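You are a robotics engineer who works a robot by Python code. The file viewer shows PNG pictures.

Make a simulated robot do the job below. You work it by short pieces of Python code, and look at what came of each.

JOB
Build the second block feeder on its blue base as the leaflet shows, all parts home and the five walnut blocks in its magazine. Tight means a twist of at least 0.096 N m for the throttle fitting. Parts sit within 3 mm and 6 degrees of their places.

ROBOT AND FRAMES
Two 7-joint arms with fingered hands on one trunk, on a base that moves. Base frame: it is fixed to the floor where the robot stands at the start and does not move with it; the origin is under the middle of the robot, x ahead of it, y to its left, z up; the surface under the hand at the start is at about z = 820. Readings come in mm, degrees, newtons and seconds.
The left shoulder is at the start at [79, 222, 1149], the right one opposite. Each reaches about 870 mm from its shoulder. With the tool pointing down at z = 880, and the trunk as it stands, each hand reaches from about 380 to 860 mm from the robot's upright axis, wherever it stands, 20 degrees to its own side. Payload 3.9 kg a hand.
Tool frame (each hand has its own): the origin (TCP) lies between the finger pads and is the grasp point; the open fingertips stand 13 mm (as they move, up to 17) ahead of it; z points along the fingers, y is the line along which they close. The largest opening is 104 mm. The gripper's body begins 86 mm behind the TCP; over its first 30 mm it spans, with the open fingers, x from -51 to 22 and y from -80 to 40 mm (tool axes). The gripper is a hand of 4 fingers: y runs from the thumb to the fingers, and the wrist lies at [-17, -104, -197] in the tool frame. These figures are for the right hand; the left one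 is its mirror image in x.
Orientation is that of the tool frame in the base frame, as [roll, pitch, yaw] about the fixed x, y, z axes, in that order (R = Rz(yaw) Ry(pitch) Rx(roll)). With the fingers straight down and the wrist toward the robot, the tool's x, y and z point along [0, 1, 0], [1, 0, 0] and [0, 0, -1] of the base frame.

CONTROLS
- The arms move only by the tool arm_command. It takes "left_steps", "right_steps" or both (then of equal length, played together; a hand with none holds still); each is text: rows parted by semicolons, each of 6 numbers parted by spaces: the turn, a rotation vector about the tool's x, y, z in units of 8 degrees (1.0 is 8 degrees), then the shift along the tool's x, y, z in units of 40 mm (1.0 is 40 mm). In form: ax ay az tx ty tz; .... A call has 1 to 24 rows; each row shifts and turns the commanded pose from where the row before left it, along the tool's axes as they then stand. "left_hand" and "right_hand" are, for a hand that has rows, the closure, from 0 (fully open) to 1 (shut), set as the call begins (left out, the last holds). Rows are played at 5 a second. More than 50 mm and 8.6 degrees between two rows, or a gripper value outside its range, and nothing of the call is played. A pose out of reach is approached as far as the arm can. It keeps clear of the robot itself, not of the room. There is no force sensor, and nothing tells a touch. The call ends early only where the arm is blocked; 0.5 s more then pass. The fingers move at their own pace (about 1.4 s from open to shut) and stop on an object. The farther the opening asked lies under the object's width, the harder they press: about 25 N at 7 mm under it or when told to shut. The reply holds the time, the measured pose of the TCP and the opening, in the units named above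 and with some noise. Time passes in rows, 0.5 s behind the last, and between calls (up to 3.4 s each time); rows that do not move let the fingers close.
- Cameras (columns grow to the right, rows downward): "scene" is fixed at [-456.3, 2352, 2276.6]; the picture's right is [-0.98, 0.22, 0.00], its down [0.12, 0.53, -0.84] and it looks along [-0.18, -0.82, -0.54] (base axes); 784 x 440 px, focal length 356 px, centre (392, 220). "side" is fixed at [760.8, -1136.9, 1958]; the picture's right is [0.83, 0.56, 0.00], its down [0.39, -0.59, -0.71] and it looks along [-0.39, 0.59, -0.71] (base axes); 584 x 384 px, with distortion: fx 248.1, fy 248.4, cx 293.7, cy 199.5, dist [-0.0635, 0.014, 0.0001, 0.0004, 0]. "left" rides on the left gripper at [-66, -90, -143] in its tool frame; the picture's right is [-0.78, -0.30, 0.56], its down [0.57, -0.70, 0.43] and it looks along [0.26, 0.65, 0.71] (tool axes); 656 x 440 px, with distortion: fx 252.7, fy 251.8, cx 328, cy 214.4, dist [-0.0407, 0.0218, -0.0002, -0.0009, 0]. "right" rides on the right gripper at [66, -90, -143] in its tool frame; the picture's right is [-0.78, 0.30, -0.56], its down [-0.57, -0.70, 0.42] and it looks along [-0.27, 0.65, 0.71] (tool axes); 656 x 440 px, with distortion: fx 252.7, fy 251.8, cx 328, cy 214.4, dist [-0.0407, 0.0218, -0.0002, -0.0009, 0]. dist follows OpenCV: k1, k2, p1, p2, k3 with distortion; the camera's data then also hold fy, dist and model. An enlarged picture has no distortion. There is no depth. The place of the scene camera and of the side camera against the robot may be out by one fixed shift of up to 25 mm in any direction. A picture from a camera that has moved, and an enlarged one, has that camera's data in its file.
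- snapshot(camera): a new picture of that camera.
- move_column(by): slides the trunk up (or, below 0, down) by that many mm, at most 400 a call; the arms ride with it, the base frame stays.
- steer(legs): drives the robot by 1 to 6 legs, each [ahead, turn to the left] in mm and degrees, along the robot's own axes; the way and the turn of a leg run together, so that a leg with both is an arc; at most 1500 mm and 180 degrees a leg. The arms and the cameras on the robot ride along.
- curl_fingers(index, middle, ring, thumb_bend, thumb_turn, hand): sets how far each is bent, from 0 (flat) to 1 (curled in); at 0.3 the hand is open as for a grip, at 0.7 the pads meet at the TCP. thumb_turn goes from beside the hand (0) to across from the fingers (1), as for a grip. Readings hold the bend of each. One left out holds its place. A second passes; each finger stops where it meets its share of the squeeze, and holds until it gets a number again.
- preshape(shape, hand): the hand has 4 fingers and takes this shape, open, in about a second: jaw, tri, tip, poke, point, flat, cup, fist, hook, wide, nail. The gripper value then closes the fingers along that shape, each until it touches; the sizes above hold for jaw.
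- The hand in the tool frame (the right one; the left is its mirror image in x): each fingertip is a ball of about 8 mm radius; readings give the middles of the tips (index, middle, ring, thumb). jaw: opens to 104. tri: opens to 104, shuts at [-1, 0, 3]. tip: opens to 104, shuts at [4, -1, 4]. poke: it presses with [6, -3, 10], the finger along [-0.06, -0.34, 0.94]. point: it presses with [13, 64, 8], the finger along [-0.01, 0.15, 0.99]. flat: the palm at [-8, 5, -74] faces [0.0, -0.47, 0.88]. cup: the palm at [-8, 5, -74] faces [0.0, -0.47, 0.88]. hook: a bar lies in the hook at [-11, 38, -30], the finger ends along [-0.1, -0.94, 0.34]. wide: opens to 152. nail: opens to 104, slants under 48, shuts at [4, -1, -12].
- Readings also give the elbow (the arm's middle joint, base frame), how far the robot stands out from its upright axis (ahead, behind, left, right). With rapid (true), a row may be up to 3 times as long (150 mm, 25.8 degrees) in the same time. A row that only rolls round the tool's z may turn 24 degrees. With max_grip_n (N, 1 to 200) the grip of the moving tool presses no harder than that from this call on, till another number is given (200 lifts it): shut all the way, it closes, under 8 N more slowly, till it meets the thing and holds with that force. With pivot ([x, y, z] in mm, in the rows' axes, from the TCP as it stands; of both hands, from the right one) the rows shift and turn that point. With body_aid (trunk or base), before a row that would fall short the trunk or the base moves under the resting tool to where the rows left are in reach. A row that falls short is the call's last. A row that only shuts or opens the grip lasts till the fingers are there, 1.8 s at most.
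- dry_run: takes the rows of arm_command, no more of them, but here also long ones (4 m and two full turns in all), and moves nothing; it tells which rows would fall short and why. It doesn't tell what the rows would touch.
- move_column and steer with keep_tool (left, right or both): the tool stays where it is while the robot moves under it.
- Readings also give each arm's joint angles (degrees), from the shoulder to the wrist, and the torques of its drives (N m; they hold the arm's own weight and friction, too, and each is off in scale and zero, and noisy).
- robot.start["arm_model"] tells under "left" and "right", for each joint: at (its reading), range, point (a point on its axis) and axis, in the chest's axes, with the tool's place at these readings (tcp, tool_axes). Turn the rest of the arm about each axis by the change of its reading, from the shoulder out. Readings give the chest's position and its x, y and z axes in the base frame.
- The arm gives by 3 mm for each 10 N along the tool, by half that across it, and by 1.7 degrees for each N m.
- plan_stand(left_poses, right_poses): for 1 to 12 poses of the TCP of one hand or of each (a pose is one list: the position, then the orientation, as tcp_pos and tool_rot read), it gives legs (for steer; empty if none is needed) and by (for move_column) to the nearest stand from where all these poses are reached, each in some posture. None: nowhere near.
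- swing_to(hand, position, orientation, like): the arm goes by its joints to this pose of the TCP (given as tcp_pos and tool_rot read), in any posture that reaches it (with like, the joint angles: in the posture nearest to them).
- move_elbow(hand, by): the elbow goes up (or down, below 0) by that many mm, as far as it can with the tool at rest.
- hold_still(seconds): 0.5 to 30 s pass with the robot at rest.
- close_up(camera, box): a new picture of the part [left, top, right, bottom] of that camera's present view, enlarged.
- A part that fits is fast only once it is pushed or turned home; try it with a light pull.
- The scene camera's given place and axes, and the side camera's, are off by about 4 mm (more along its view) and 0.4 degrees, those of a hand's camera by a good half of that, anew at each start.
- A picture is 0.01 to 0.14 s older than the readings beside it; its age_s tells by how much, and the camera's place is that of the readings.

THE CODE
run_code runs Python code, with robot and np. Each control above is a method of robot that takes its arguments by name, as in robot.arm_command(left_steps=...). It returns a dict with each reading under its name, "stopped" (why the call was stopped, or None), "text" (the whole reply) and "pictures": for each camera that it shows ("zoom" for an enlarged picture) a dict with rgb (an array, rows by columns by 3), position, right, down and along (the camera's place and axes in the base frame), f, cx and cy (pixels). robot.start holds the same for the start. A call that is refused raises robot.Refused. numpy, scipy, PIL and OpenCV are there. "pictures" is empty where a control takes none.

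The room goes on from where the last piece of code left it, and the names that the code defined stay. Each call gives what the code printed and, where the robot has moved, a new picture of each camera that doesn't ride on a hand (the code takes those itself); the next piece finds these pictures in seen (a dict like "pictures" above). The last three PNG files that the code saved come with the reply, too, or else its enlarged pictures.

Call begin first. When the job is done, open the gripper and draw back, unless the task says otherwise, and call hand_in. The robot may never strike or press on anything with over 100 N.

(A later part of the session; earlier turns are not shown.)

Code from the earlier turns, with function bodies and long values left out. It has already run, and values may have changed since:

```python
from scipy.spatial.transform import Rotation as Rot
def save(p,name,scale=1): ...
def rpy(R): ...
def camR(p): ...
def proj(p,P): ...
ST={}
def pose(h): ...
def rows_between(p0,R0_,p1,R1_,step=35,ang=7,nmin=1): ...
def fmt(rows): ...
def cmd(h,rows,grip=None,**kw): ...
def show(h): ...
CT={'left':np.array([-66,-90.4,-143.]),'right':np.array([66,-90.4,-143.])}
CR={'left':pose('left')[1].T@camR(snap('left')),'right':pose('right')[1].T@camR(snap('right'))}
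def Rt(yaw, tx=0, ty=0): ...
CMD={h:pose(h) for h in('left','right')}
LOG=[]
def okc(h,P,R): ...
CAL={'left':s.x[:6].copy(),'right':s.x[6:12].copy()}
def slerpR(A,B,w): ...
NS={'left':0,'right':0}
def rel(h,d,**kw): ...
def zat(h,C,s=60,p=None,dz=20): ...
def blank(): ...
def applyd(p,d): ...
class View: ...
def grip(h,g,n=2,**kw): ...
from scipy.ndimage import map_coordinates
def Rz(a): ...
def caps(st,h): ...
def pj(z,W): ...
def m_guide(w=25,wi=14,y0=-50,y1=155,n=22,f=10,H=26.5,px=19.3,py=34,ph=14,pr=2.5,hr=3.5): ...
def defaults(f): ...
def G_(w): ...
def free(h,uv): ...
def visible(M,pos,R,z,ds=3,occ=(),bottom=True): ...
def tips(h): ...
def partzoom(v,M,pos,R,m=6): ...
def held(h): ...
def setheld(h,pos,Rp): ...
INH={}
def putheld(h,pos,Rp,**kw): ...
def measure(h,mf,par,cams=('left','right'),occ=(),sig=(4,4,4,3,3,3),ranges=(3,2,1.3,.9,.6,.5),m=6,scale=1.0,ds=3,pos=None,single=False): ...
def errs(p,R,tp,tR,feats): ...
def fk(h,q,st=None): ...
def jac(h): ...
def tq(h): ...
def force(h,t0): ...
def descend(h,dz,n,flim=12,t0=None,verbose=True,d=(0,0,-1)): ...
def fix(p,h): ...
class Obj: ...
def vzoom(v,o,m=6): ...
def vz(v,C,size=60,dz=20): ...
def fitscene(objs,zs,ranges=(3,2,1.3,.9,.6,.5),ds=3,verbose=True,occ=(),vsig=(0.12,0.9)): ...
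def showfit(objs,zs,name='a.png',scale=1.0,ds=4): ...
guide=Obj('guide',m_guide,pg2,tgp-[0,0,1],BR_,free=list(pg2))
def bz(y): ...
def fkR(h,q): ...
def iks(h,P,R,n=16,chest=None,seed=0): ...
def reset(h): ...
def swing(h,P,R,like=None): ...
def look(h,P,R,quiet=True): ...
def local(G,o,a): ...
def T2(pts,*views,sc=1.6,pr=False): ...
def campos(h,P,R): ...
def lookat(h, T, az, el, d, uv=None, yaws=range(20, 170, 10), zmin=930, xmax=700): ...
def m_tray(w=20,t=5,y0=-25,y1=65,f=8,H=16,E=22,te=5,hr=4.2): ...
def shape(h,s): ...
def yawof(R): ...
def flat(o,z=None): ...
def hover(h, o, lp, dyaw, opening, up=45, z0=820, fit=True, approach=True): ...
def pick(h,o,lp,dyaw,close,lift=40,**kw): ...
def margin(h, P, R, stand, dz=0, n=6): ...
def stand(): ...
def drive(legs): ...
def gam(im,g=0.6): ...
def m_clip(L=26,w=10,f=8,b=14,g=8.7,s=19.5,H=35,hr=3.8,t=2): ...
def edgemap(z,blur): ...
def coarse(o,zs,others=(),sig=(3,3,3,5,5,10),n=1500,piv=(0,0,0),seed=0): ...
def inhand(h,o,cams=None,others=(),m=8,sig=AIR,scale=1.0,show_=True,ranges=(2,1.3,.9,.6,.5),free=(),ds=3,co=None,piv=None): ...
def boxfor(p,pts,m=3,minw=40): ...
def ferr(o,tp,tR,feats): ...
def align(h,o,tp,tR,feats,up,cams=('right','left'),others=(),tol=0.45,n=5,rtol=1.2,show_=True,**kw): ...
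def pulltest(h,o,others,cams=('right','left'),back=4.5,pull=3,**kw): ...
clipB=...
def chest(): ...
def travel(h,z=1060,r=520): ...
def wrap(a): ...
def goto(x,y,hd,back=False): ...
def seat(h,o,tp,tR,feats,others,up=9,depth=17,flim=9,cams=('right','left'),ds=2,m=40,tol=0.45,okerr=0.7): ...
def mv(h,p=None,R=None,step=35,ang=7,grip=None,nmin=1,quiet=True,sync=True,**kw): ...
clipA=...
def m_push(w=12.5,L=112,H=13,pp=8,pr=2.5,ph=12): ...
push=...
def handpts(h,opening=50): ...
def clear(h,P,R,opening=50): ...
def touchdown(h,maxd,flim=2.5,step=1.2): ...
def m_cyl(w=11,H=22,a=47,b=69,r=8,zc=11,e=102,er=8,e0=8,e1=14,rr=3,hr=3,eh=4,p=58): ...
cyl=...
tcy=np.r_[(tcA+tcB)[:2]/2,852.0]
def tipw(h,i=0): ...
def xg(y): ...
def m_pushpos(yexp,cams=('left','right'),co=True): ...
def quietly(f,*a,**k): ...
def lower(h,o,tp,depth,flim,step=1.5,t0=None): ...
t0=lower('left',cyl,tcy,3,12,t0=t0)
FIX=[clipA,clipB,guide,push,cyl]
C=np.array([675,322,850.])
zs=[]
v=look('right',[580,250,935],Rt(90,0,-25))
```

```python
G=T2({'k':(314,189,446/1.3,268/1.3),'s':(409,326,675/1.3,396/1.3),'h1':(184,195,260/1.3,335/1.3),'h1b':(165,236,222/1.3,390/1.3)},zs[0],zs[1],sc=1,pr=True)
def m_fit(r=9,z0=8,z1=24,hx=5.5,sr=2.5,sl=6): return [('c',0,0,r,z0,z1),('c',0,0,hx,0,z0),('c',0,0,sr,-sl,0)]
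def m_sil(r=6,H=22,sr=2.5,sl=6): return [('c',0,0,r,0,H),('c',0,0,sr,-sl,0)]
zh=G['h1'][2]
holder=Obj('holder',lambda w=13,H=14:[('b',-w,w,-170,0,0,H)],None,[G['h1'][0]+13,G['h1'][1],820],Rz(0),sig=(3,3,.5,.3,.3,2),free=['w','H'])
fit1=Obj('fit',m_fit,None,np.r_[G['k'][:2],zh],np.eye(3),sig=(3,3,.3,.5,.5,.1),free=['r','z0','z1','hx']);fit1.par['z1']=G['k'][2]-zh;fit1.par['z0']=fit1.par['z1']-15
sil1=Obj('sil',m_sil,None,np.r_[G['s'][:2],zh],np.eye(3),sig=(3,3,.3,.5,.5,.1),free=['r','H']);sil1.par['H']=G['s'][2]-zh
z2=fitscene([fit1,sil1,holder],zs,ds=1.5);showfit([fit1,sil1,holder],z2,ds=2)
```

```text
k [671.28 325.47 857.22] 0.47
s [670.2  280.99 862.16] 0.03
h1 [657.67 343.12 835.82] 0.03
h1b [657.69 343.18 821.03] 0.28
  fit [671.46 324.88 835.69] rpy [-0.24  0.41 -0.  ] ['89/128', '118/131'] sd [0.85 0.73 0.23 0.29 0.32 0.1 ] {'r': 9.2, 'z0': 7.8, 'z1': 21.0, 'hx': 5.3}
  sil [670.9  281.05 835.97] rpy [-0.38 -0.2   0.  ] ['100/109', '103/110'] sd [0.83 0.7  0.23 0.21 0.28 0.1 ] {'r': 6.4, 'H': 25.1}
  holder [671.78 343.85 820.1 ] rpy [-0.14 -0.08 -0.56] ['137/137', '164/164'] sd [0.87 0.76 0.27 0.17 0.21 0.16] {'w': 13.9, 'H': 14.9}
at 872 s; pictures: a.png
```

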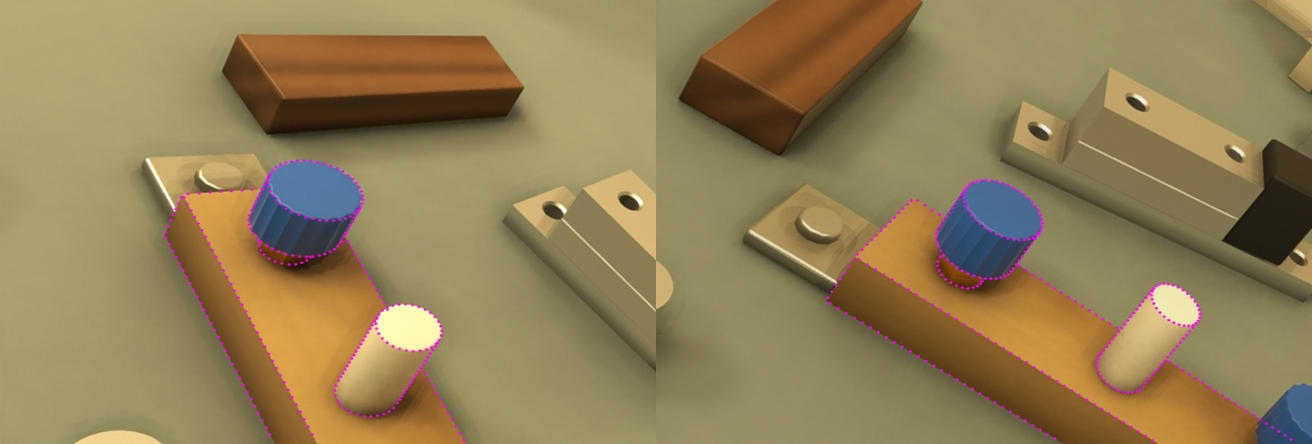

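```python
fit1.R=np.eye(3);fit1.pos[2]=835;fit1.par.update(r=9.3,z0=8.3,z1=21.8,hx=5.4);sil1.par.update(r=6.4,H=26);sil1.R=np.eye(3);sil1.pos[2]=835
holder.par.update(w=14,H=15);holder.R=Rz(-.56);holder.pos[2]=820
def hover_round(h,o,zt,yaw,opening,others=(),up=32,z0=835,offx=1):
    s=1 if h=='right' else -1;R=Rt(yaw);P=o.pos+[0,0,zt]+R@[s*offx,0,0]
    mv(h,P+[0,0,up+45],R,grip=G_(opening));mv(h,P+[0,0,up],R,step=20)
    old=o.pos.copy();o.sig=np.array((4,4,.3,.3,.3,.1));o.free=[];v=View(h,verbose=False);zs=[vzoom(v,o,25)]
    coarse(o,zs,sig=(3,3,.01,.01,.01,.01),n=600);z=fitscene([o],zs,ds=1.5,ranges=(1.5,1,.7,.5));showfit([o],z,ds=2);o.R=np.eye(3);o.pos[2]=z0;print('moved',o.pos-old)
def pick_round(h,o,zt,yaw,close,lift=25,offx=1,**kw):
    s=1 if h=='right' else -1;R=Rt(yaw);P=o.pos+[0,0,zt]+R@[s*offx,0,0]
    mv(h,P+[0,0,18],R,step=10);mv(h,P,R,step=6)
    grip(h,G_(close),3,**kw);tips(h);setheld(h,o.pos,o.R)
    rel(h,[0,0,0.5],sync=False);t0=tq(h)
    for i in range(4):
        rel(h,[0,0,2.5],sync=False,nmin=2);F=force(h,t0);print('  lift F',np.round(F,1),LOG[-1][1])
        if F[2]>8: print('held fast');return False
    rel(h,[0,0,lift-10],step=8);tips(h);o.pos,o.R=held(h);return True
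mv('right',[620,300,980],Rt(90))
hover_round('right',fit1,18.3,90,38)
```

```text
coarse [ 1.54  1.77 -0.   -0.   -0.    0.  ]
  fit [673.2  326.4  834.96] rpy [0.06 0.01 0.  ] ['89/126'] sd [1.02 1.   0.29 0.26 0.25 0.1 ] 
moved [1.74 1.52 0.  ]
at 876 s; pictures: scene, side, a.png
```

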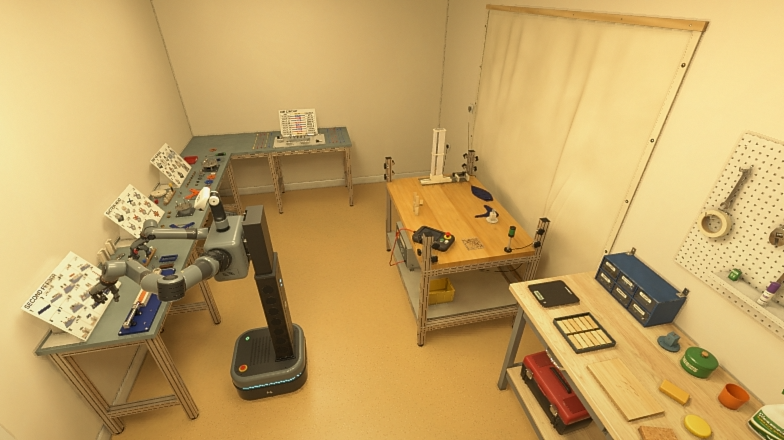

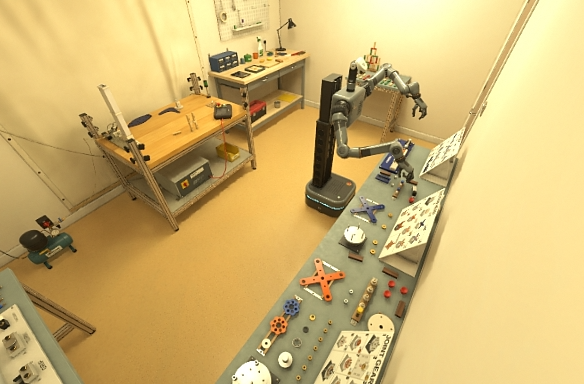

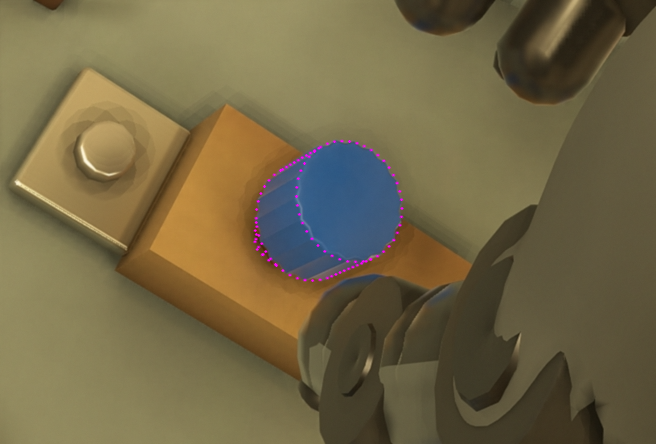

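```python
fit1.pos[:2]=[672.5,325.8]
if pick_round('right',fit1,18.3,90,3,lift=40):
    mv('right',[620,450,960]);mv('right',[590,640,960],Rt(100))
    pr=lookat('left',CMD['right'][0]-[0,0,10],110,18,270,yaws=range(10,130,10),zmin=930);print(pr and (pr[0],rpy(pr[1])))
    if pr: mv('left',*pr)
    inhand('right',fit1,('right','left'),m=18,ds=1.5,co=(2,2,2,5,5,.01),sig=(3,3,3,5,5,.1),free=['sr','sl','hx'])
    print(INH['right'][0],rpy(CMD['right'][1]@INH['right'][1]))
```

```text
right w 10.6 [[8.2, 12.2, 3.2], [-11.4, 10.1, 4.1], [-29.8, -6.6, -58.8], [0.6, -14.4, 1.4]] tq [15.86, 4.94, 6.88, 4.8, -1.11, 0.91, -0.01]
  lift F [-0.4  0.4  0.3] [ 0.33  0.93 -0.93]
  lift F [-0.4  0.6  0.2] [ 0.03 -1.27 -0.63]
  lift F [-1.3  0.4  1.2] [ 1.03  0.03 -0.53]
  lift F [-1.1  0.6  0.8] [ 0.23 -0.97 -1.03]
right w 10.6 [[8.2, 12.2, 3.2], [-11.4, 10.1, 4.1], [-29.7, -5.7, -62.6], [-0.2, -14.9, 1.8]] tq [16.62, 5.62, 7.47, 4.28, -1.13, 1.06, -0.05]
(array([651.9 , 825.59, 947.69]), array([152.05,   1.51,  46.06]))
  coarse [-0.96 -0.89 -1.56 -0.93  1.73 -0.  ]
  fit [589.29 638.54 940.1 ] rpy [-0.8   2.02  9.97] ['34/44', '83/93'] sd [0.7  0.52 0.89 0.4  0.45 0.1 ] {'sr': 2.3, 'sl': 5.3, 'hx': 5.7}
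[-1.53 -1.02 19.86] [-0.8   2.02  9.97]
at 889 s; pictures: scene, side, a.png
```

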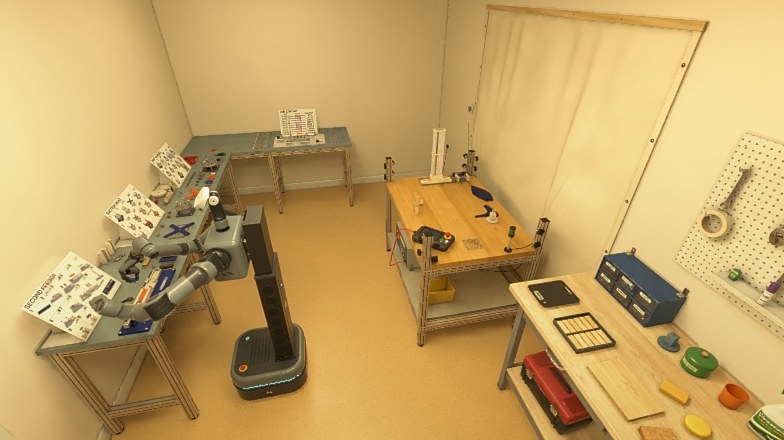

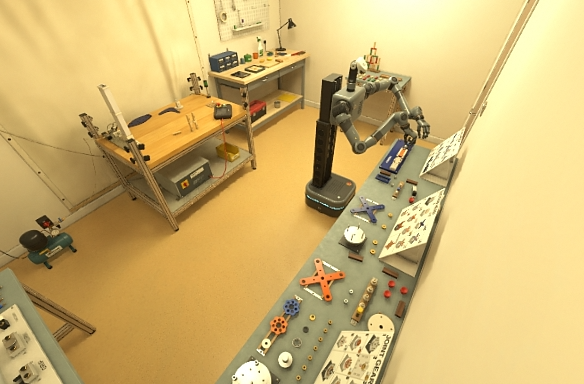

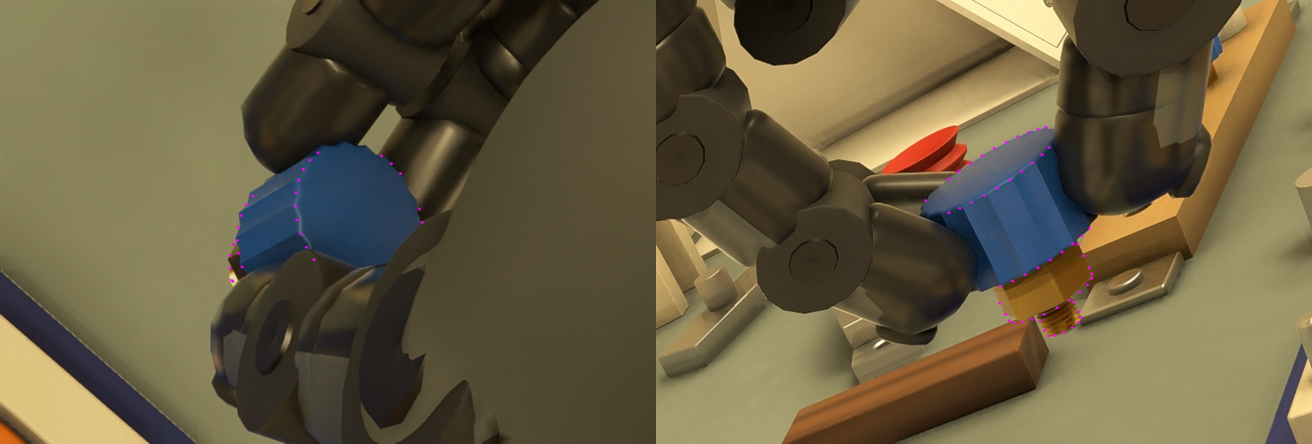

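```python
fit1.par.update(sr=2.4,sl=5.2,hx=5.6)
portB=cyl.w([0,-58,22]);portA=cyl.w([0,58,22]);print(portB,portA)
def upright(h,yaw):
    # part rotation that is upright and gives about this tool yaw
    Rp=Rt(yaw)@INH[h][1];a=Rp[:,2];v=np.cross(a,[0,0,1.]);return Rot.from_rotvec(v/np.linalg.norm(v)*np.arccos(np.clip(a[2],-1,1))).as_matrix()@Rp
mv('left',[600,980,1000],Rt(45))
fR=upright('right',120)
putheld('right',portB+[0,0,60],fR);r=putheld('right',portB+[0,0,20],fR,step=12);show('right')
print([l for l in r['text'].split('\n') if 'allow' in l])
def turnrows(h,deg,piv,dz=0,step=6):
    # rows that turn the tool about the vertical through piv
    p0,R0_=CMD[h];n=max(1,int(np.ceil(abs(deg)/step)));rows=[];pp,RR=p0,R0_
    for i in range(1,n+1):
        D=Rz(deg*i/n);p1=piv+D@(p0-piv)+[0,0,dz*i/n];R1=D@R0_;rows+=rows_between(pp,RR,p1,R1,1e3,1e3);pp,RR=p1,R1
    return rows,pp,RR
for d in(90,-150): print(d,robot.dry_run(right_steps=fmt(turnrows('right',d,portB,step=7)[0]))['text'][:220])
pr=lookat('left',portB+[0,0,8],125,24,300,yaws=range(10,130,10),zmin=930);print(pr and (pr[0],rpy(pr[1])))
if pr: mv('left',*pr)
inhand('right',fit1,('right','left'),FIX,m=30,ds=1.5,co=(2,2,2,2,2,.01),sig=(3,3,3,3,3,.1))
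```

```text
[571.11 757.66 874.2 ] [572.13 873.66 874.2 ]
right [571.6, 757.5, 913.5] [178.1, -0.8, 120.0] w 9.0 q [42.5, 12.8, -46.3, 103.9, 21.0, -84.7, 36.6] t 893.4
["right joints allow a turn about the tool's z of: [60.0, -140.0]"]
90 every row is in reach
right fingertips at the last pose, as now bent (base frame): [[558.0, 763.0, 910.0], [575.0, 772.0, 910.0], [600.0, 768.0, 977.0], [578.0, 744.0, 910.0]]
-150 right hand would fall short: row 20, 21, 22 (row 20: the arm would meet the robot's body; short by 0.0 mm and 3.0 degrees; no clear posture reaches the last pose from here; it does with the base 100.0 mm ahead and 0.0 to
None
  coarse [-0.18 -0.64 -0.22  0.81  1.17  0.  ]
  fit [570.59 757.26 893.92] rpy [ 1.   -0.03 29.99] ['43/53', '64/86'] sd [0.14 0.18 0.18 0.43 0.36 0.1 ] 
  clipA (fixed) []
  clipB (fixed) ['197/221', '87/107']
  guide (fixed) ['2/2', '241/269']
  push (fixed) ['4/4', '16/47']
  cyl (fixed) ['189/198', '140/171']
at 893 s; pictures: scene, side, a.png
```

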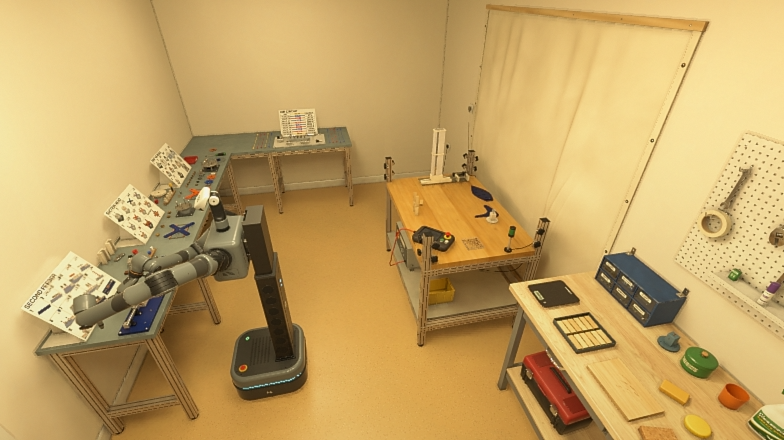

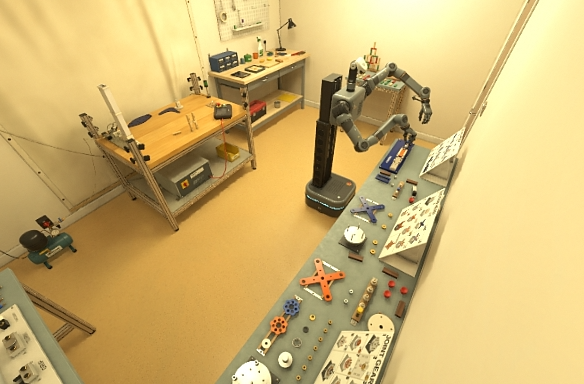

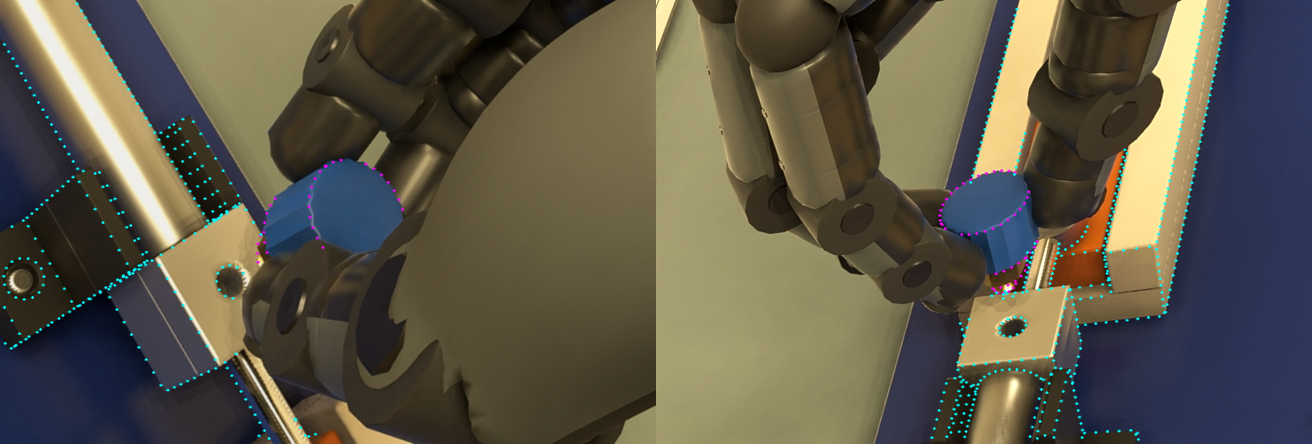

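```python
P=[630,1010,905];R=Rt(42,-10,-5)
if okc('left',P,R): mv('left',P,R)
else: print(okc.t[:200])
SF=[(0,0,-5.2)]
KW=dict(m=30,ds=1.5,sig=(3,3,3,3,3,.1))
inhand('right',fit1,('right','left'),FIX,show_=False,**KW)
fR=upright('right',120)
e=align('right',fit1,portB,fR,SF,7.5,others=FIX,tol=0.3,rtol=1.5,**KW)
```

```text
fit [570.73 757.43 894.28] rpy [ 0.64  0.15 29.99] ['42/52', '64/79'] sd [0.09 0.17 0.11 0.4  0.35 0.1 ] 
  clipA (fixed) []
  clipB (fixed) ['197/217', '62/72']
  guide (fixed) ['4/5', '448/502']
  push (fixed) ['4/4', '95/142']
  cyl (fixed) ['192/197', '177/215']
 align 0 [[-0.25, 0.39, 8.44]] rot [ 0.56 -0.06 -0.  ] ['40/51', '65/78']
 align 1 [[-0.26, 0.51, 7.84]] rot [ 0.51 -0.16  0.  ] ['41/51', '60/78']
 align 2 [[-0.14, -0.05, 7.41]] rot [ 0.34  0.04 -0.  ] ['29/37', '69/83']
at 896 s; pictures: scene, side, a.png
```

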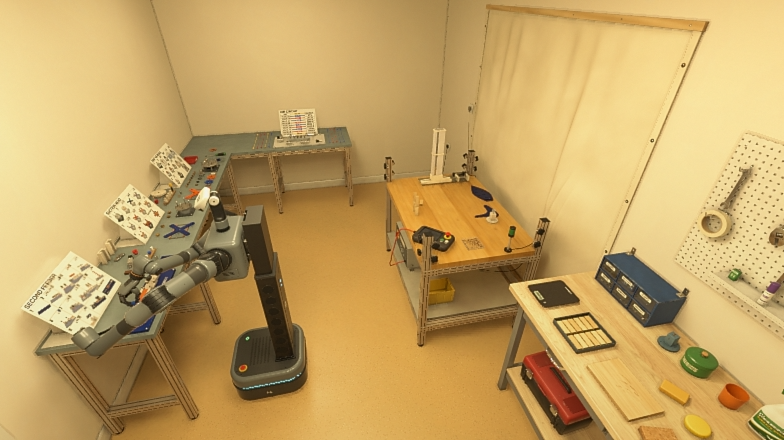

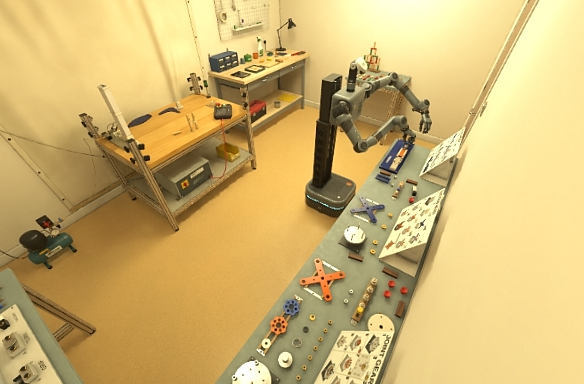

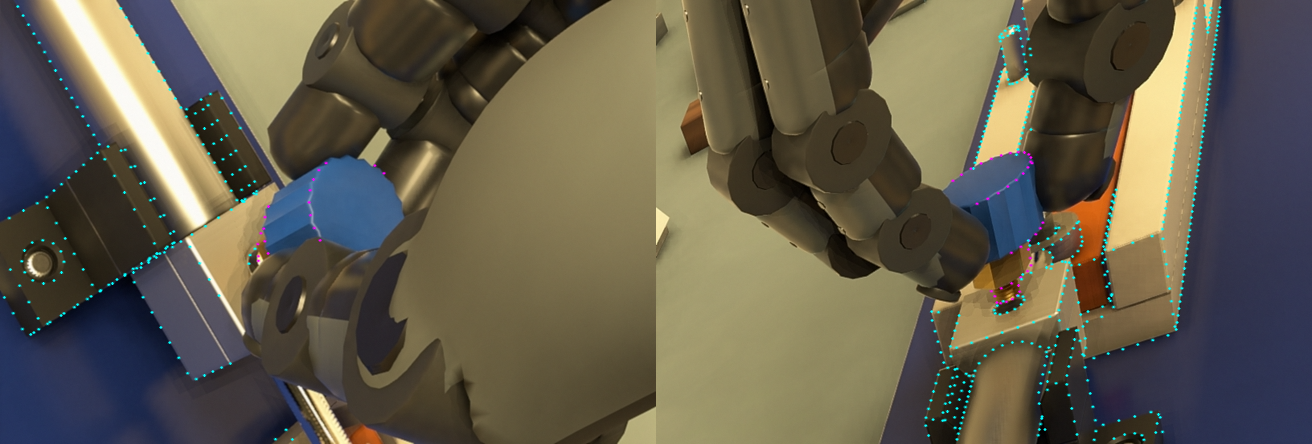

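```python
t0=lower('right',fit1,portB,9,3.5,step=0.9)
inhand('right',fit1,('right','left'),FIX,co=(.5,.5,2,2,2,.01),**KW);print(ferr(fit1,portB,fR,SF),fit1.pos-portB);tips('right')
```

```text
height,lag,Fz: [(6.5, 0.9, 0.0), (5.6, -0.8, 1.0), (4.7, 0.1, 0.2), (3.8, 0.2, -0.7), (2.9, 0.5, 0.3), (2.0, 1.3, 0.1), (1.1, 1.9, -1.9), (0.2, 1.1, -3.4), (-0.7, 2.1, -3.0), (-1.6, 2.9, -4.8)] Fxy [-2.9 -0.1]
  coarse [ 0.75  0.02  4.75  0.01  1.01 -0.  ]
  fit [570.86 757.44 877.69] rpy [ 0.07  0.9  29.97] ['36/42', '53/65'] sd [0.12 0.19 0.11 0.47 0.43 0.1 ] 
  clipA (fixed) []
  clipB (fixed) ['201/219', '167/213']
  guide (fixed) ['11/11', '291/321']
  push (fixed) ['14/35']
  cyl (fixed) ['124/124', '139/159']
[[-0.33 -0.26  3.49]] [-0.25 -0.22  3.49]
right w 9.6 [[7.8, 11.1, 3.0], [-11.2, 9.2, 4.4], [-30.0, -4.1, -63.8], [1.0, -14.8, 1.9]] tq [12.48, -1.72, 4.64, 3.17, -0.39, 0.35, -0.01]
at 903 s; pictures: scene, side, a.png
```

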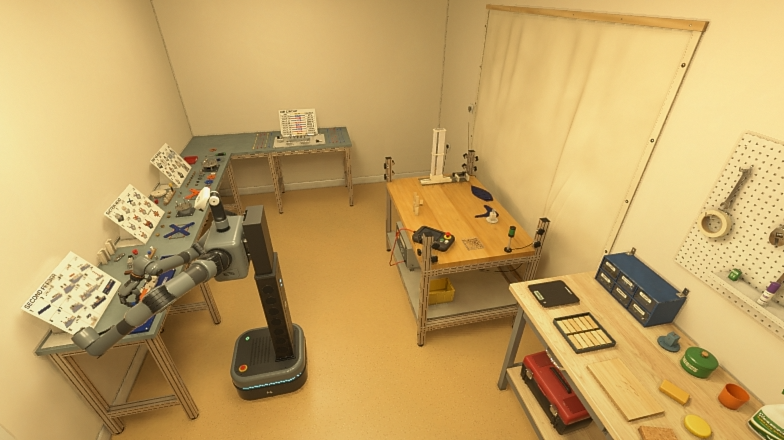

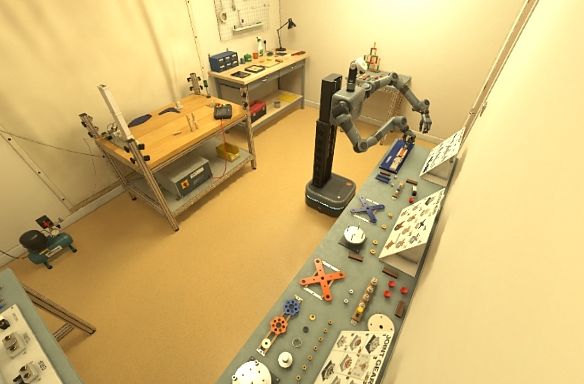

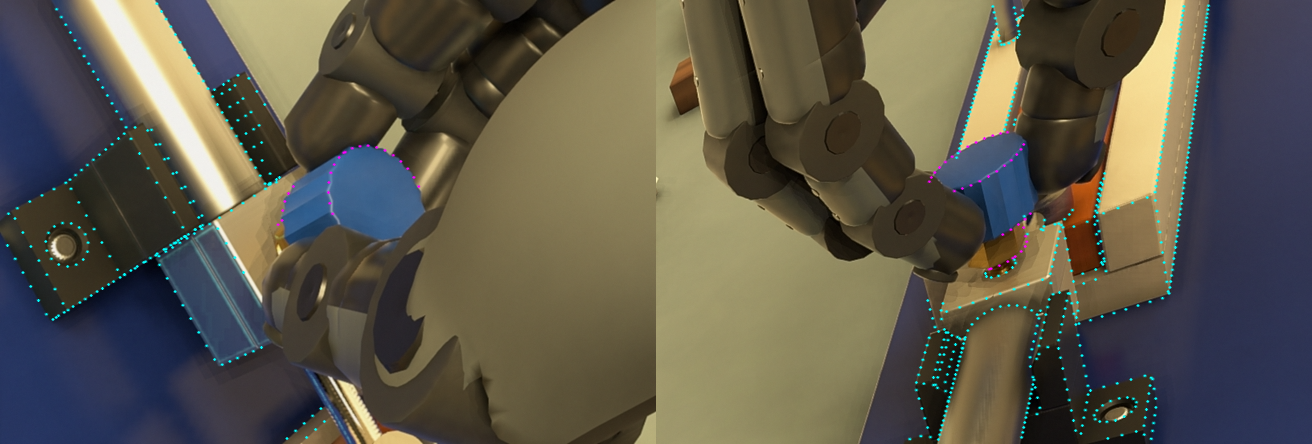

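```python
def turn(h,deg,dz=0,off=None,step=6,**kw):
    off=np.array(off if off is not None else ([-1,-.8,0] if h=='right' else [1,-.8,0]),float)
    piv=CMD[h][0]+CMD[h][1]@off;rows,p1,R1=turnrows(h,deg,piv,dz,step)
    r=cmd(h,rows,**kw);p2,R2=pose(h);e=p2-p1;er=np.degrees(Rot.from_matrix(R2@R1.T).as_rotvec());LOG.append((h,e,er))
    CMD[h]=(p1,R1) if not r['stopped'] else (p2,R2)
    return e,er
rel('right',[0,0,0.6],sync=False)
for d in(-35,-35,-35):
    e,er=turn('right',d,-0.1);print(d,e,er,ST['right_joint torques'],ST['right_fingertips'][0],ST['right_fingertips'][3])
def knob(port,cams=('left','right'),z0=None,m=30,show_=True,o=None,others=None):
    o=o or fit1;o.pos=port+[0,0,o.pos[2]-port[2] if z0 is None else z0];o.R=np.eye(3);o.sig=np.array((1,1,3,2,2,.1));o.free=[]
    zs=[vzoom(View(c,verbose=False),o,m) for c in cams];ot=FIX if others is None else others
    z=quietly(fitscene,[o]+ot,zs,ds=1.5,ranges=(1.5,1,.7,.5))
    if show_: showfit([o]+ot,z,ds=3)
    print('knob',o.pos-port,rpy(o.R)[:2]);knob.z=z
knob(portB);show('right')
```

```text
-35 [-0.02 -0.14  3.4 ] [ 0.16  0.   -0.1 ] [13.8, -1.28, 6.51, 2.66, -0.98, 0.32, 0.06] [7.8, 11.1, 3.0] [1.0, -14.8, 1.9]
-35 [-0.29  0.13  4.1 ] [ 0.21 -0.15  0.3 ] [15.48, 0.46, 7.4, 1.23, -1.05, 0.02, 0.02] [7.8, 11.1, 3.0] [1.0, -14.8, 1.9]
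-35 [-0.61  0.7   3.9 ] [ 0.06 -0.15 -0.1 ] [15.96, 3.0, 6.6, 0.54, -0.77, -0.83, -0.01] [7.8, 11.1, 3.0] [-0.4, -16.4, 2.5]
knob [ 0.24 -0.02  3.61] [ 0.89 -0.68]
right [571.9, 757.3, 896.0] [177.9, -0.3, 14.9] w 9.0 q [86.7, 1.5, -81.4, 64.6, 68.4, -115.3, 152.1] t 908.5
at 908 s; pictures: scene, side, a.png
```

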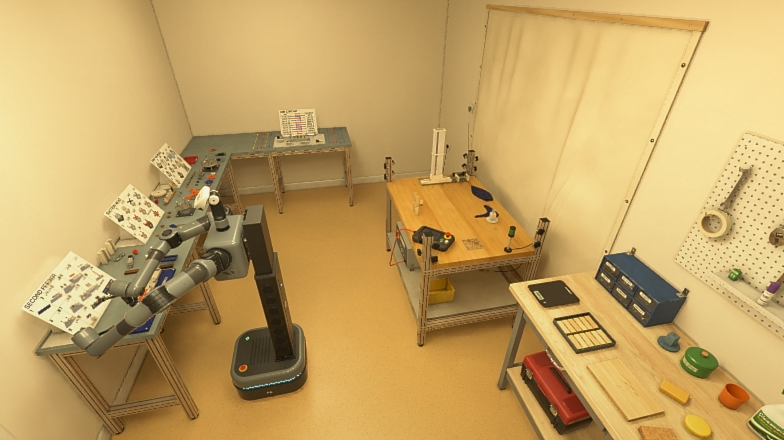

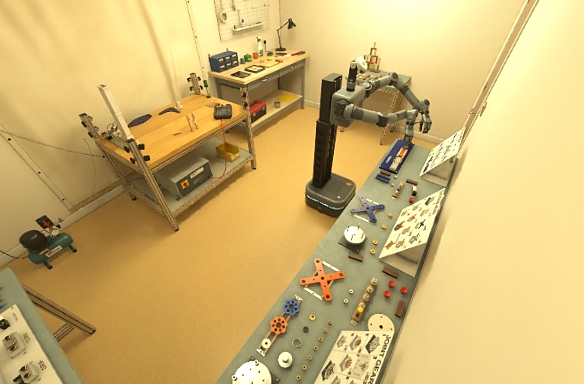

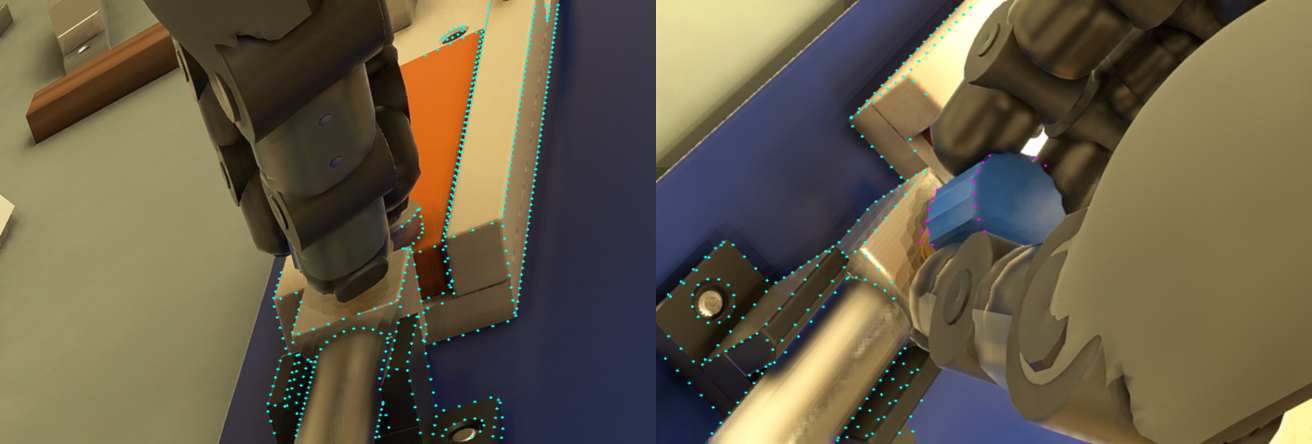

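```python
rel('right',[0,0,3.5],sync=False,step=2);t1=tq('right');print(LOG[-1][1]);knob(portB,show_=False)
for i in range(2):
    rel('right',[0,0,1.0],sync=False,nmin=2);print(LOG[-1][1],force('right',t1));knob(portB,show_=(i==1))
```

```text
[-0.61  0.6   0.7 ]
knob [0.13 0.01 3.59] [ 1.27 -0.01]
[-0.01  1.1  -0.  ] [1.84 0.21 5.85]
knob [ 0.21 -0.01  3.53] [ 0.94 -0.82]
[-0.11  1.1  -1.1 ] [ 1.98 -0.61  4.75]
knob [0.27 0.05 3.66] [ 0.73 -1.08]
at 911 s; pictures: scene, side, a.png
```

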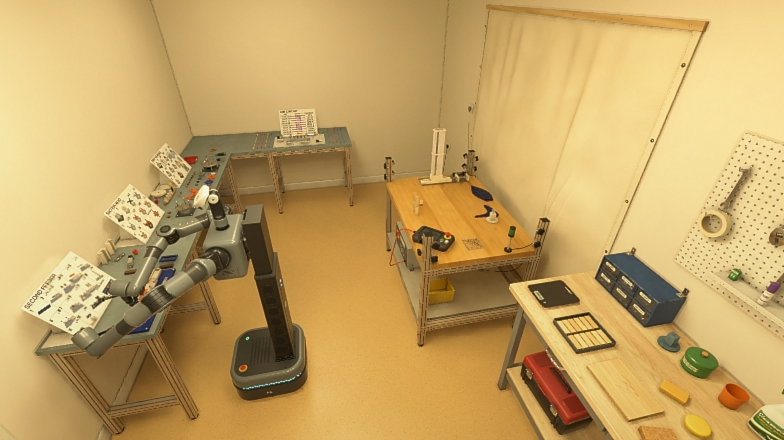

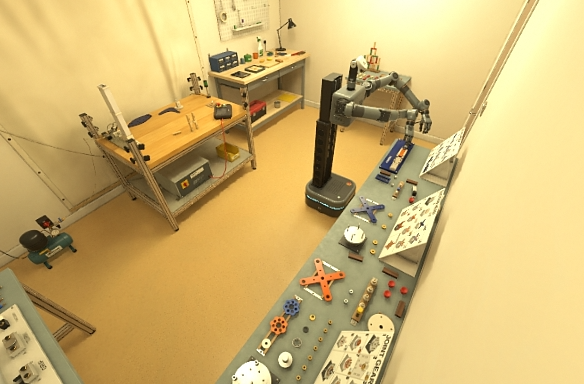

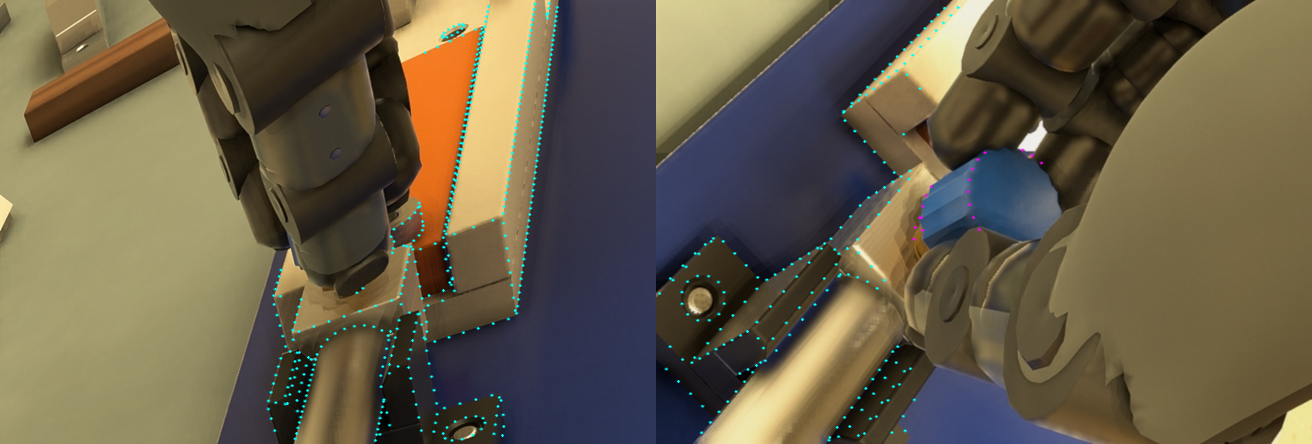

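```python
rel('right',[0,0,-2],sync=False);grip('right',G_(38),2)
def centre(h,port,hgt,yaw,bias=(0,0,0),zt=19.0):
    s=1 if h=='right' else -1;R=Rt(yaw);return port+[0,0,hgt+zt]-R@[-1*s,-.8,0]-np.array(bias),R
def unwind(h,yaw):
    y=rpy(CMD[h][1])[2];y=y if y>-100 else y+360;e,er=turn(h,yaw-y,step=7.5)
    return e,er
mv('right',*centre('right',portB,3.5,25),step=4)
unwind('right',110);knob(portB,z0=3.5)
v=View('right',verbose=False);z=[vzoom(v,fit1,30)];quietly(fitscene,[fit1]+FIX,z,ds=1.5,ranges=(1.5,1,.7,.5));print(fitscene.D,v.p0['tool'][0]-CMD['right'][0])
STK=[]
def stroke(h,port,hgt,y0,y1,gn,parts=4,sink=0.8,verbose=False):
    unwind(h,y0);mv(h,*centre(h,port,hgt,y0),step=3)
    grip(h,1.0,2,max_grip_n=gn);rec=[(0,tq(h),np.array(ST[h+'_fingertips'])[[0,1,3]],jac(h),LOG[-1][1],LOG[-1][2])];w=ST[h+'_grip_width']
    for i in range(parts):
        d=(y1-y0)/parts;e,er=turn(h,d,sink*d/360);rec.append((d*(i+1),tq(h),np.array(ST[h+'_fingertips'])[[0,1,3]],jac(h),e,er))
    STK.append(rec);w2=ST[h+'_grip_width'];grip(h,G_(38),2)
    print('w',w,w2,'t7',[float(r[1][6]) for r in rec],'yawlag',[round(float(r[5][2]),1) for r in rec[1:]],'e',np.round(rec[-1][4],1))
for k in range(2):
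    stroke('right',portB,fit1.pos[2]-portB[2],190,30,12)
    unwind('right',110);knob(portB,show_=(k==1))
show('right')
```

```text
knob [-0.14  0.02  3.34] [-0.03  0.49]
[array([ 0.07,  0.11, -0.2 , -0.43, -0.39, -1.31])] [0.06 0.25 0.31]
w 11.7 10.8 t7 [-0.07, 0.01, 0.05, 0.09, 0.15] yawlag [0.2, -0.1, -0.1, -0.1] e [-0.9 -1.1  0.8]
knob [-0.02 -0.06  2.96] [-0.17  0.23]
w 11.9 10.9 t7 [0.06, 0.08, 0.1, 0.17, 0.26] yawlag [-0.2, -0.0, 0.2, 0.4] e [-1.3 -1.2  0.8]
knob [0.07 0.03 2.69] [-0.12 -0.19]
right [572.0, 759.8, 896.6] [-179.9, 0.1, 110.3] w 39.4 q [103.9, 33.8, -110.5, 106.7, 52.2, -47.7, 96.8] t 950.5
at 950 s; pictures: scene, side, a.png
```

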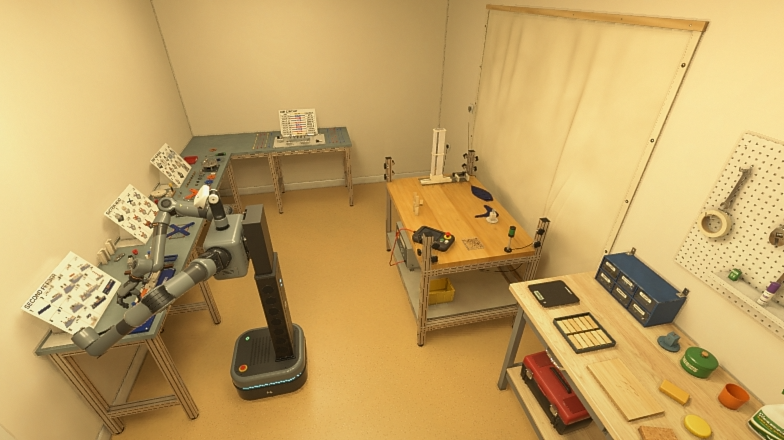

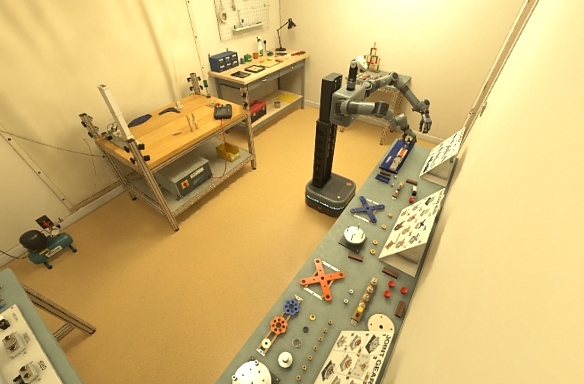

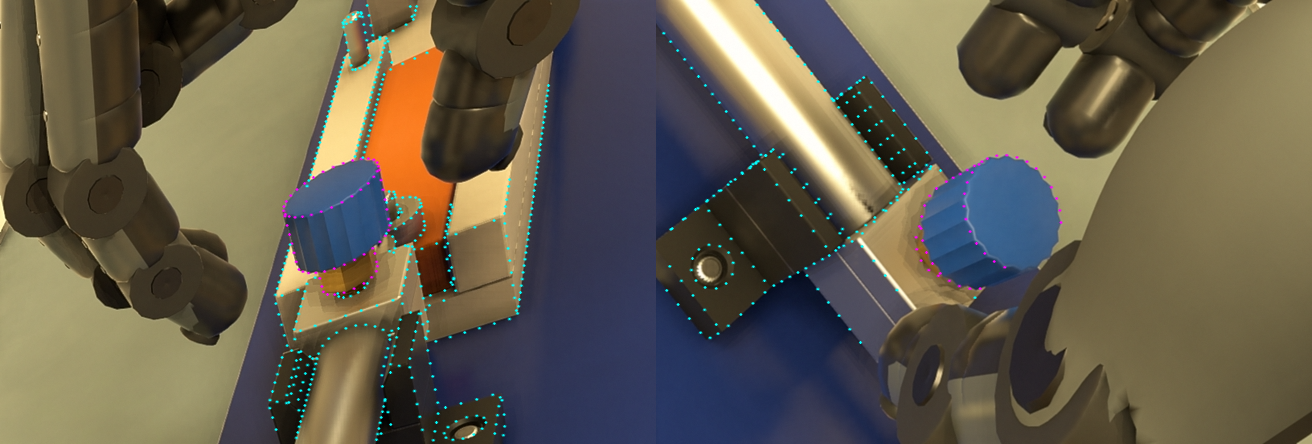

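```python
for k in range(7):
    if fit1.pos[2]-portB[2]<0.7: break
    stroke('right',portB,fit1.pos[2]-portB[2],190,30,12)
    unwind('right',110);knob(portB,show_=False)
showfit([fit1],knob.z[:1],ds=3);show('right')
```

```text
w 11.7 9.6 t7 [-0.03, 0.03, 0.13, 0.14, 0.21] yawlag [0.1, 0.1, 0.3, 0.3] e [-0.4 -0.4  1.3]
knob [-0.11 -0.    2.44] [-0.23  0.14]
w 8.4 7.8 t7 [0.0, 0.03, 0.22, 0.24, 0.21] yawlag [-0.0, 0.2, -0.0, 0.1] e [-1.1 -0.4  2.2]
knob [-0.   -0.05  2.05] [-0.12  0.07]
w 9.0 8.2 t7 [0.02, -0.01, 0.18, 0.25, 0.36] yawlag [0.2, 0.2, 0.2, 0.3] e [-4.4 -1.6  1.9]
knob [ 0.09 -0.04  1.77] [-0.25 -0.32]
w 10.2 8.5 t7 [0.04, 0.03, 0.1, -0.01, 0.11] yawlag [0.4, -0.1, 0.1, 0.2] e [1.  1.2 0.7]
knob [0.08 0.03 1.31] [-0.05 -0.19]
w 10.8 8.9 t7 [-0.01, -0.03, 0.08, 0.16, 0.17] yawlag [0.1, -0.2, -0.2, 0.1] e [-0.  -0.7 -1.7]
knob [ 0.03 -0.02  1.  ] [-0.08 -0.24]
w 10.2 8.9 t7 [0.0, 0.05, 0.14, 0.13, 0.23] yawlag [0.1, -0.2, 0.2, 0.1] e [-2.  -1.8  0.1]
knob [-0.08 -0.04  0.7 ] [-0.23  0.04]
w 8.5 6.4 t7 [-0.01, 0.1, 0.11, 0.17, -0.18] yawlag [0.1, 0.4, 0.8, 0.3] e [4.4 1.9 1.7]
knob [ 0.03 -0.04  0.43] [-0.1  -0.03]
right [573.8, 757.2, 894.7] [-179.9, 0.3, 110.2] w 36.8 q [103.6, 33.8, -110.3, 106.5, 52.2, -47.8, 96.4] t 1067.0
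at 1067 s; pictures: scene, side, a.png
```

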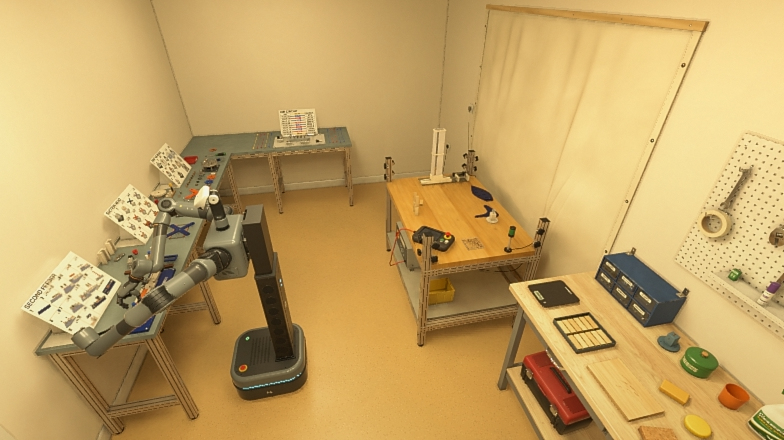

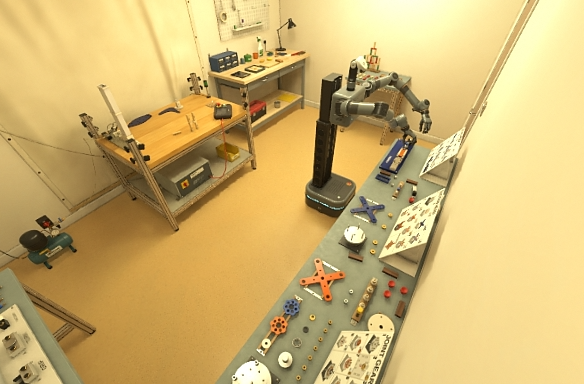

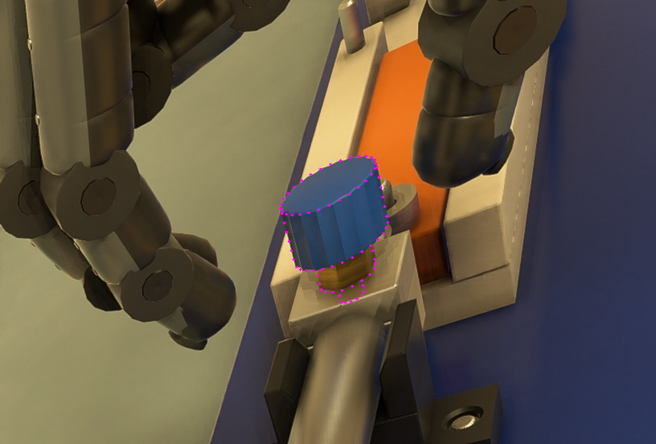

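```python
def knurl(z,c,zs=(11,14,17),span=55,r=9.1):
    a0=np.arctan2(*(z['position']-c)[[1,0]]);th=a0+np.radians(np.arange(-span,span,0.5));g=z['rgb'].astype(np.float32);pr=[];ok=np.ones(len(th),bool)
    for h_ in zs:
        uv=proj(z,c+np.c_[r*np.cos(th),r*np.sin(th),np.full(len(th),h_)]);v=np.stack([map_coordinates(g[...,k],[uv[:,1],uv[:,0]],order=1) for k in range(3)],1)
        ok&=v[:,2]>v[:,0]*1.15;pr.append(np.log(v.sum(1)+5))
    return th,np.mean(pr,0),ok
from scipy.ndimage import gaussian_filter1d
def kphase(z,c,N,**k):
    th,p,ok=knurl(z,c,**k);w=gaussian_filter1d(ok.astype(float),3)>0.98
    p=p-gaussian_filter1d(p*w,25)/np.maximum(gaussian_filter1d(w*1.,25),1e-3);s=(p*w*np.exp(-1j*N*th)).sum()/max(1,w.sum())
    return np.degrees(-np.angle(s)/N),abs(s),w.sum()/2
vL=View('left',verbose=False);zz=fitscene([fit1]+FIX,[vzoom(vL,fit1,30)],ds=1.5,ranges=(1,.7,.5),verbose=False);DL=fitscene.D[0]
def kz(c): return applyd(zat('left',c+[0,0,12],26,None,26),DL)
kc=portB+[0,0,0.4];z=kz(kc)
print([(N,np.round(kphase(z,kc,N),2).tolist()) for N in(12,14,15,16,18,20,24)])
def truetool(h,o,others,m=30):
    v=View(h,verbose=False);z=[vzoom(v,o,m)];zf=quietly(fitscene,[o]+others,z,ds=1.5,ranges=(2,1.5,1,.7,.5))[0]
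    Rc=camR(zf)@Rot.from_rotvec(np.radians(CAL[h][:3])).as_matrix().T;Rtool=Rc@CR[h].T
    return zf['position']-Rc@CAL[h][3:]-Rtool@CT[h],Rtool
pt,Rtl=truetool('right',fit1,FIX);print('true',pt,rpy(Rtl),'cmd',CMD['right'][0],rpy(CMD['right'][1]),'read',pose('right')[0],'knob in tool',Rtl.T@(fit1.pos-pt))
save(z,'a.png')
```

```text
[(12, [-7.66, 0.01, 101.5]), (14, [9.42, 0.02, 101.5]), (15, [-8.25, 0.02, 101.5]), (16, [-1.69, 0.02, 101.5]), (18, [6.97, 0.01, 101.5]), (20, [-1.81, 0.01, 101.5]), (24, [-7.14, 0.0, 101.5])]
true [574.68 758.5  893.3 ] [-179.9     0.25  110.17] cmd [571.73 759.04 893.53] [179.94  -0.02 110.  ] read [573.8 757.2 894.7] knob in tool [-0.03 -2.86 20.41]
at 1067 s; pictures: a.png
```

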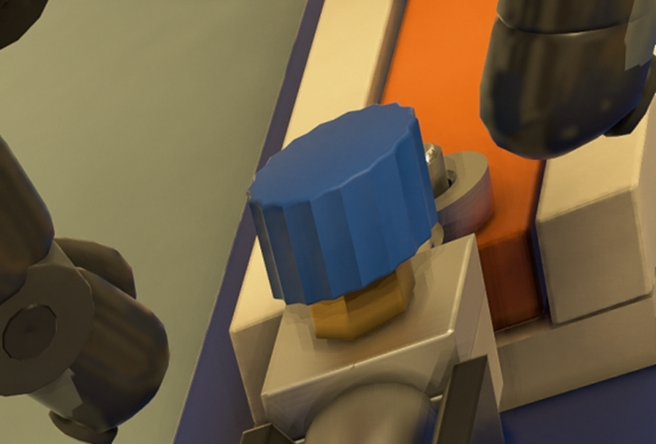

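```python
def camsync(h,o,others,m=30):
    pt,Rtl=truetool(h,o,others,m);pr,Rr=pose(h);d=0.6*pt+0.4*pr-CMD[h][0];CMD[h]=(0.6*pt+0.4*pr,slerpR(CMD[h][1],Rr,0.6));NS[h]=4;return d
print(camsync('right',fit1,FIX))
th,p,ok=knurl(z,kc,span=75);g=np.gradient(gaussian_filter1d(p,1.5))
from scipy.signal import find_peaks
for sg in(1,-1):
    i,_=find_peaks(sg*g*ok,height=0.006,distance=16);print(sg,np.degrees(th[i]).round(1),np.diff(np.degrees(th[i])).round(1),(g[i]).round(3))
blank()
```

```text
[ 2.6  -1.07  0.33]
1 [ 43.1  60.6  82.6 103.6 124.6 167.6] [17.5 22.  21.  21.  43. ] [0.01 0.01 0.04 0.04 0.01 0.01]
-1 [ 40.1 112.6 146.1 172.1] [72.5 33.5 26. ] [-0.06 -0.01 -0.02 -0.01]
at 1067 s; pictures: x.png
```

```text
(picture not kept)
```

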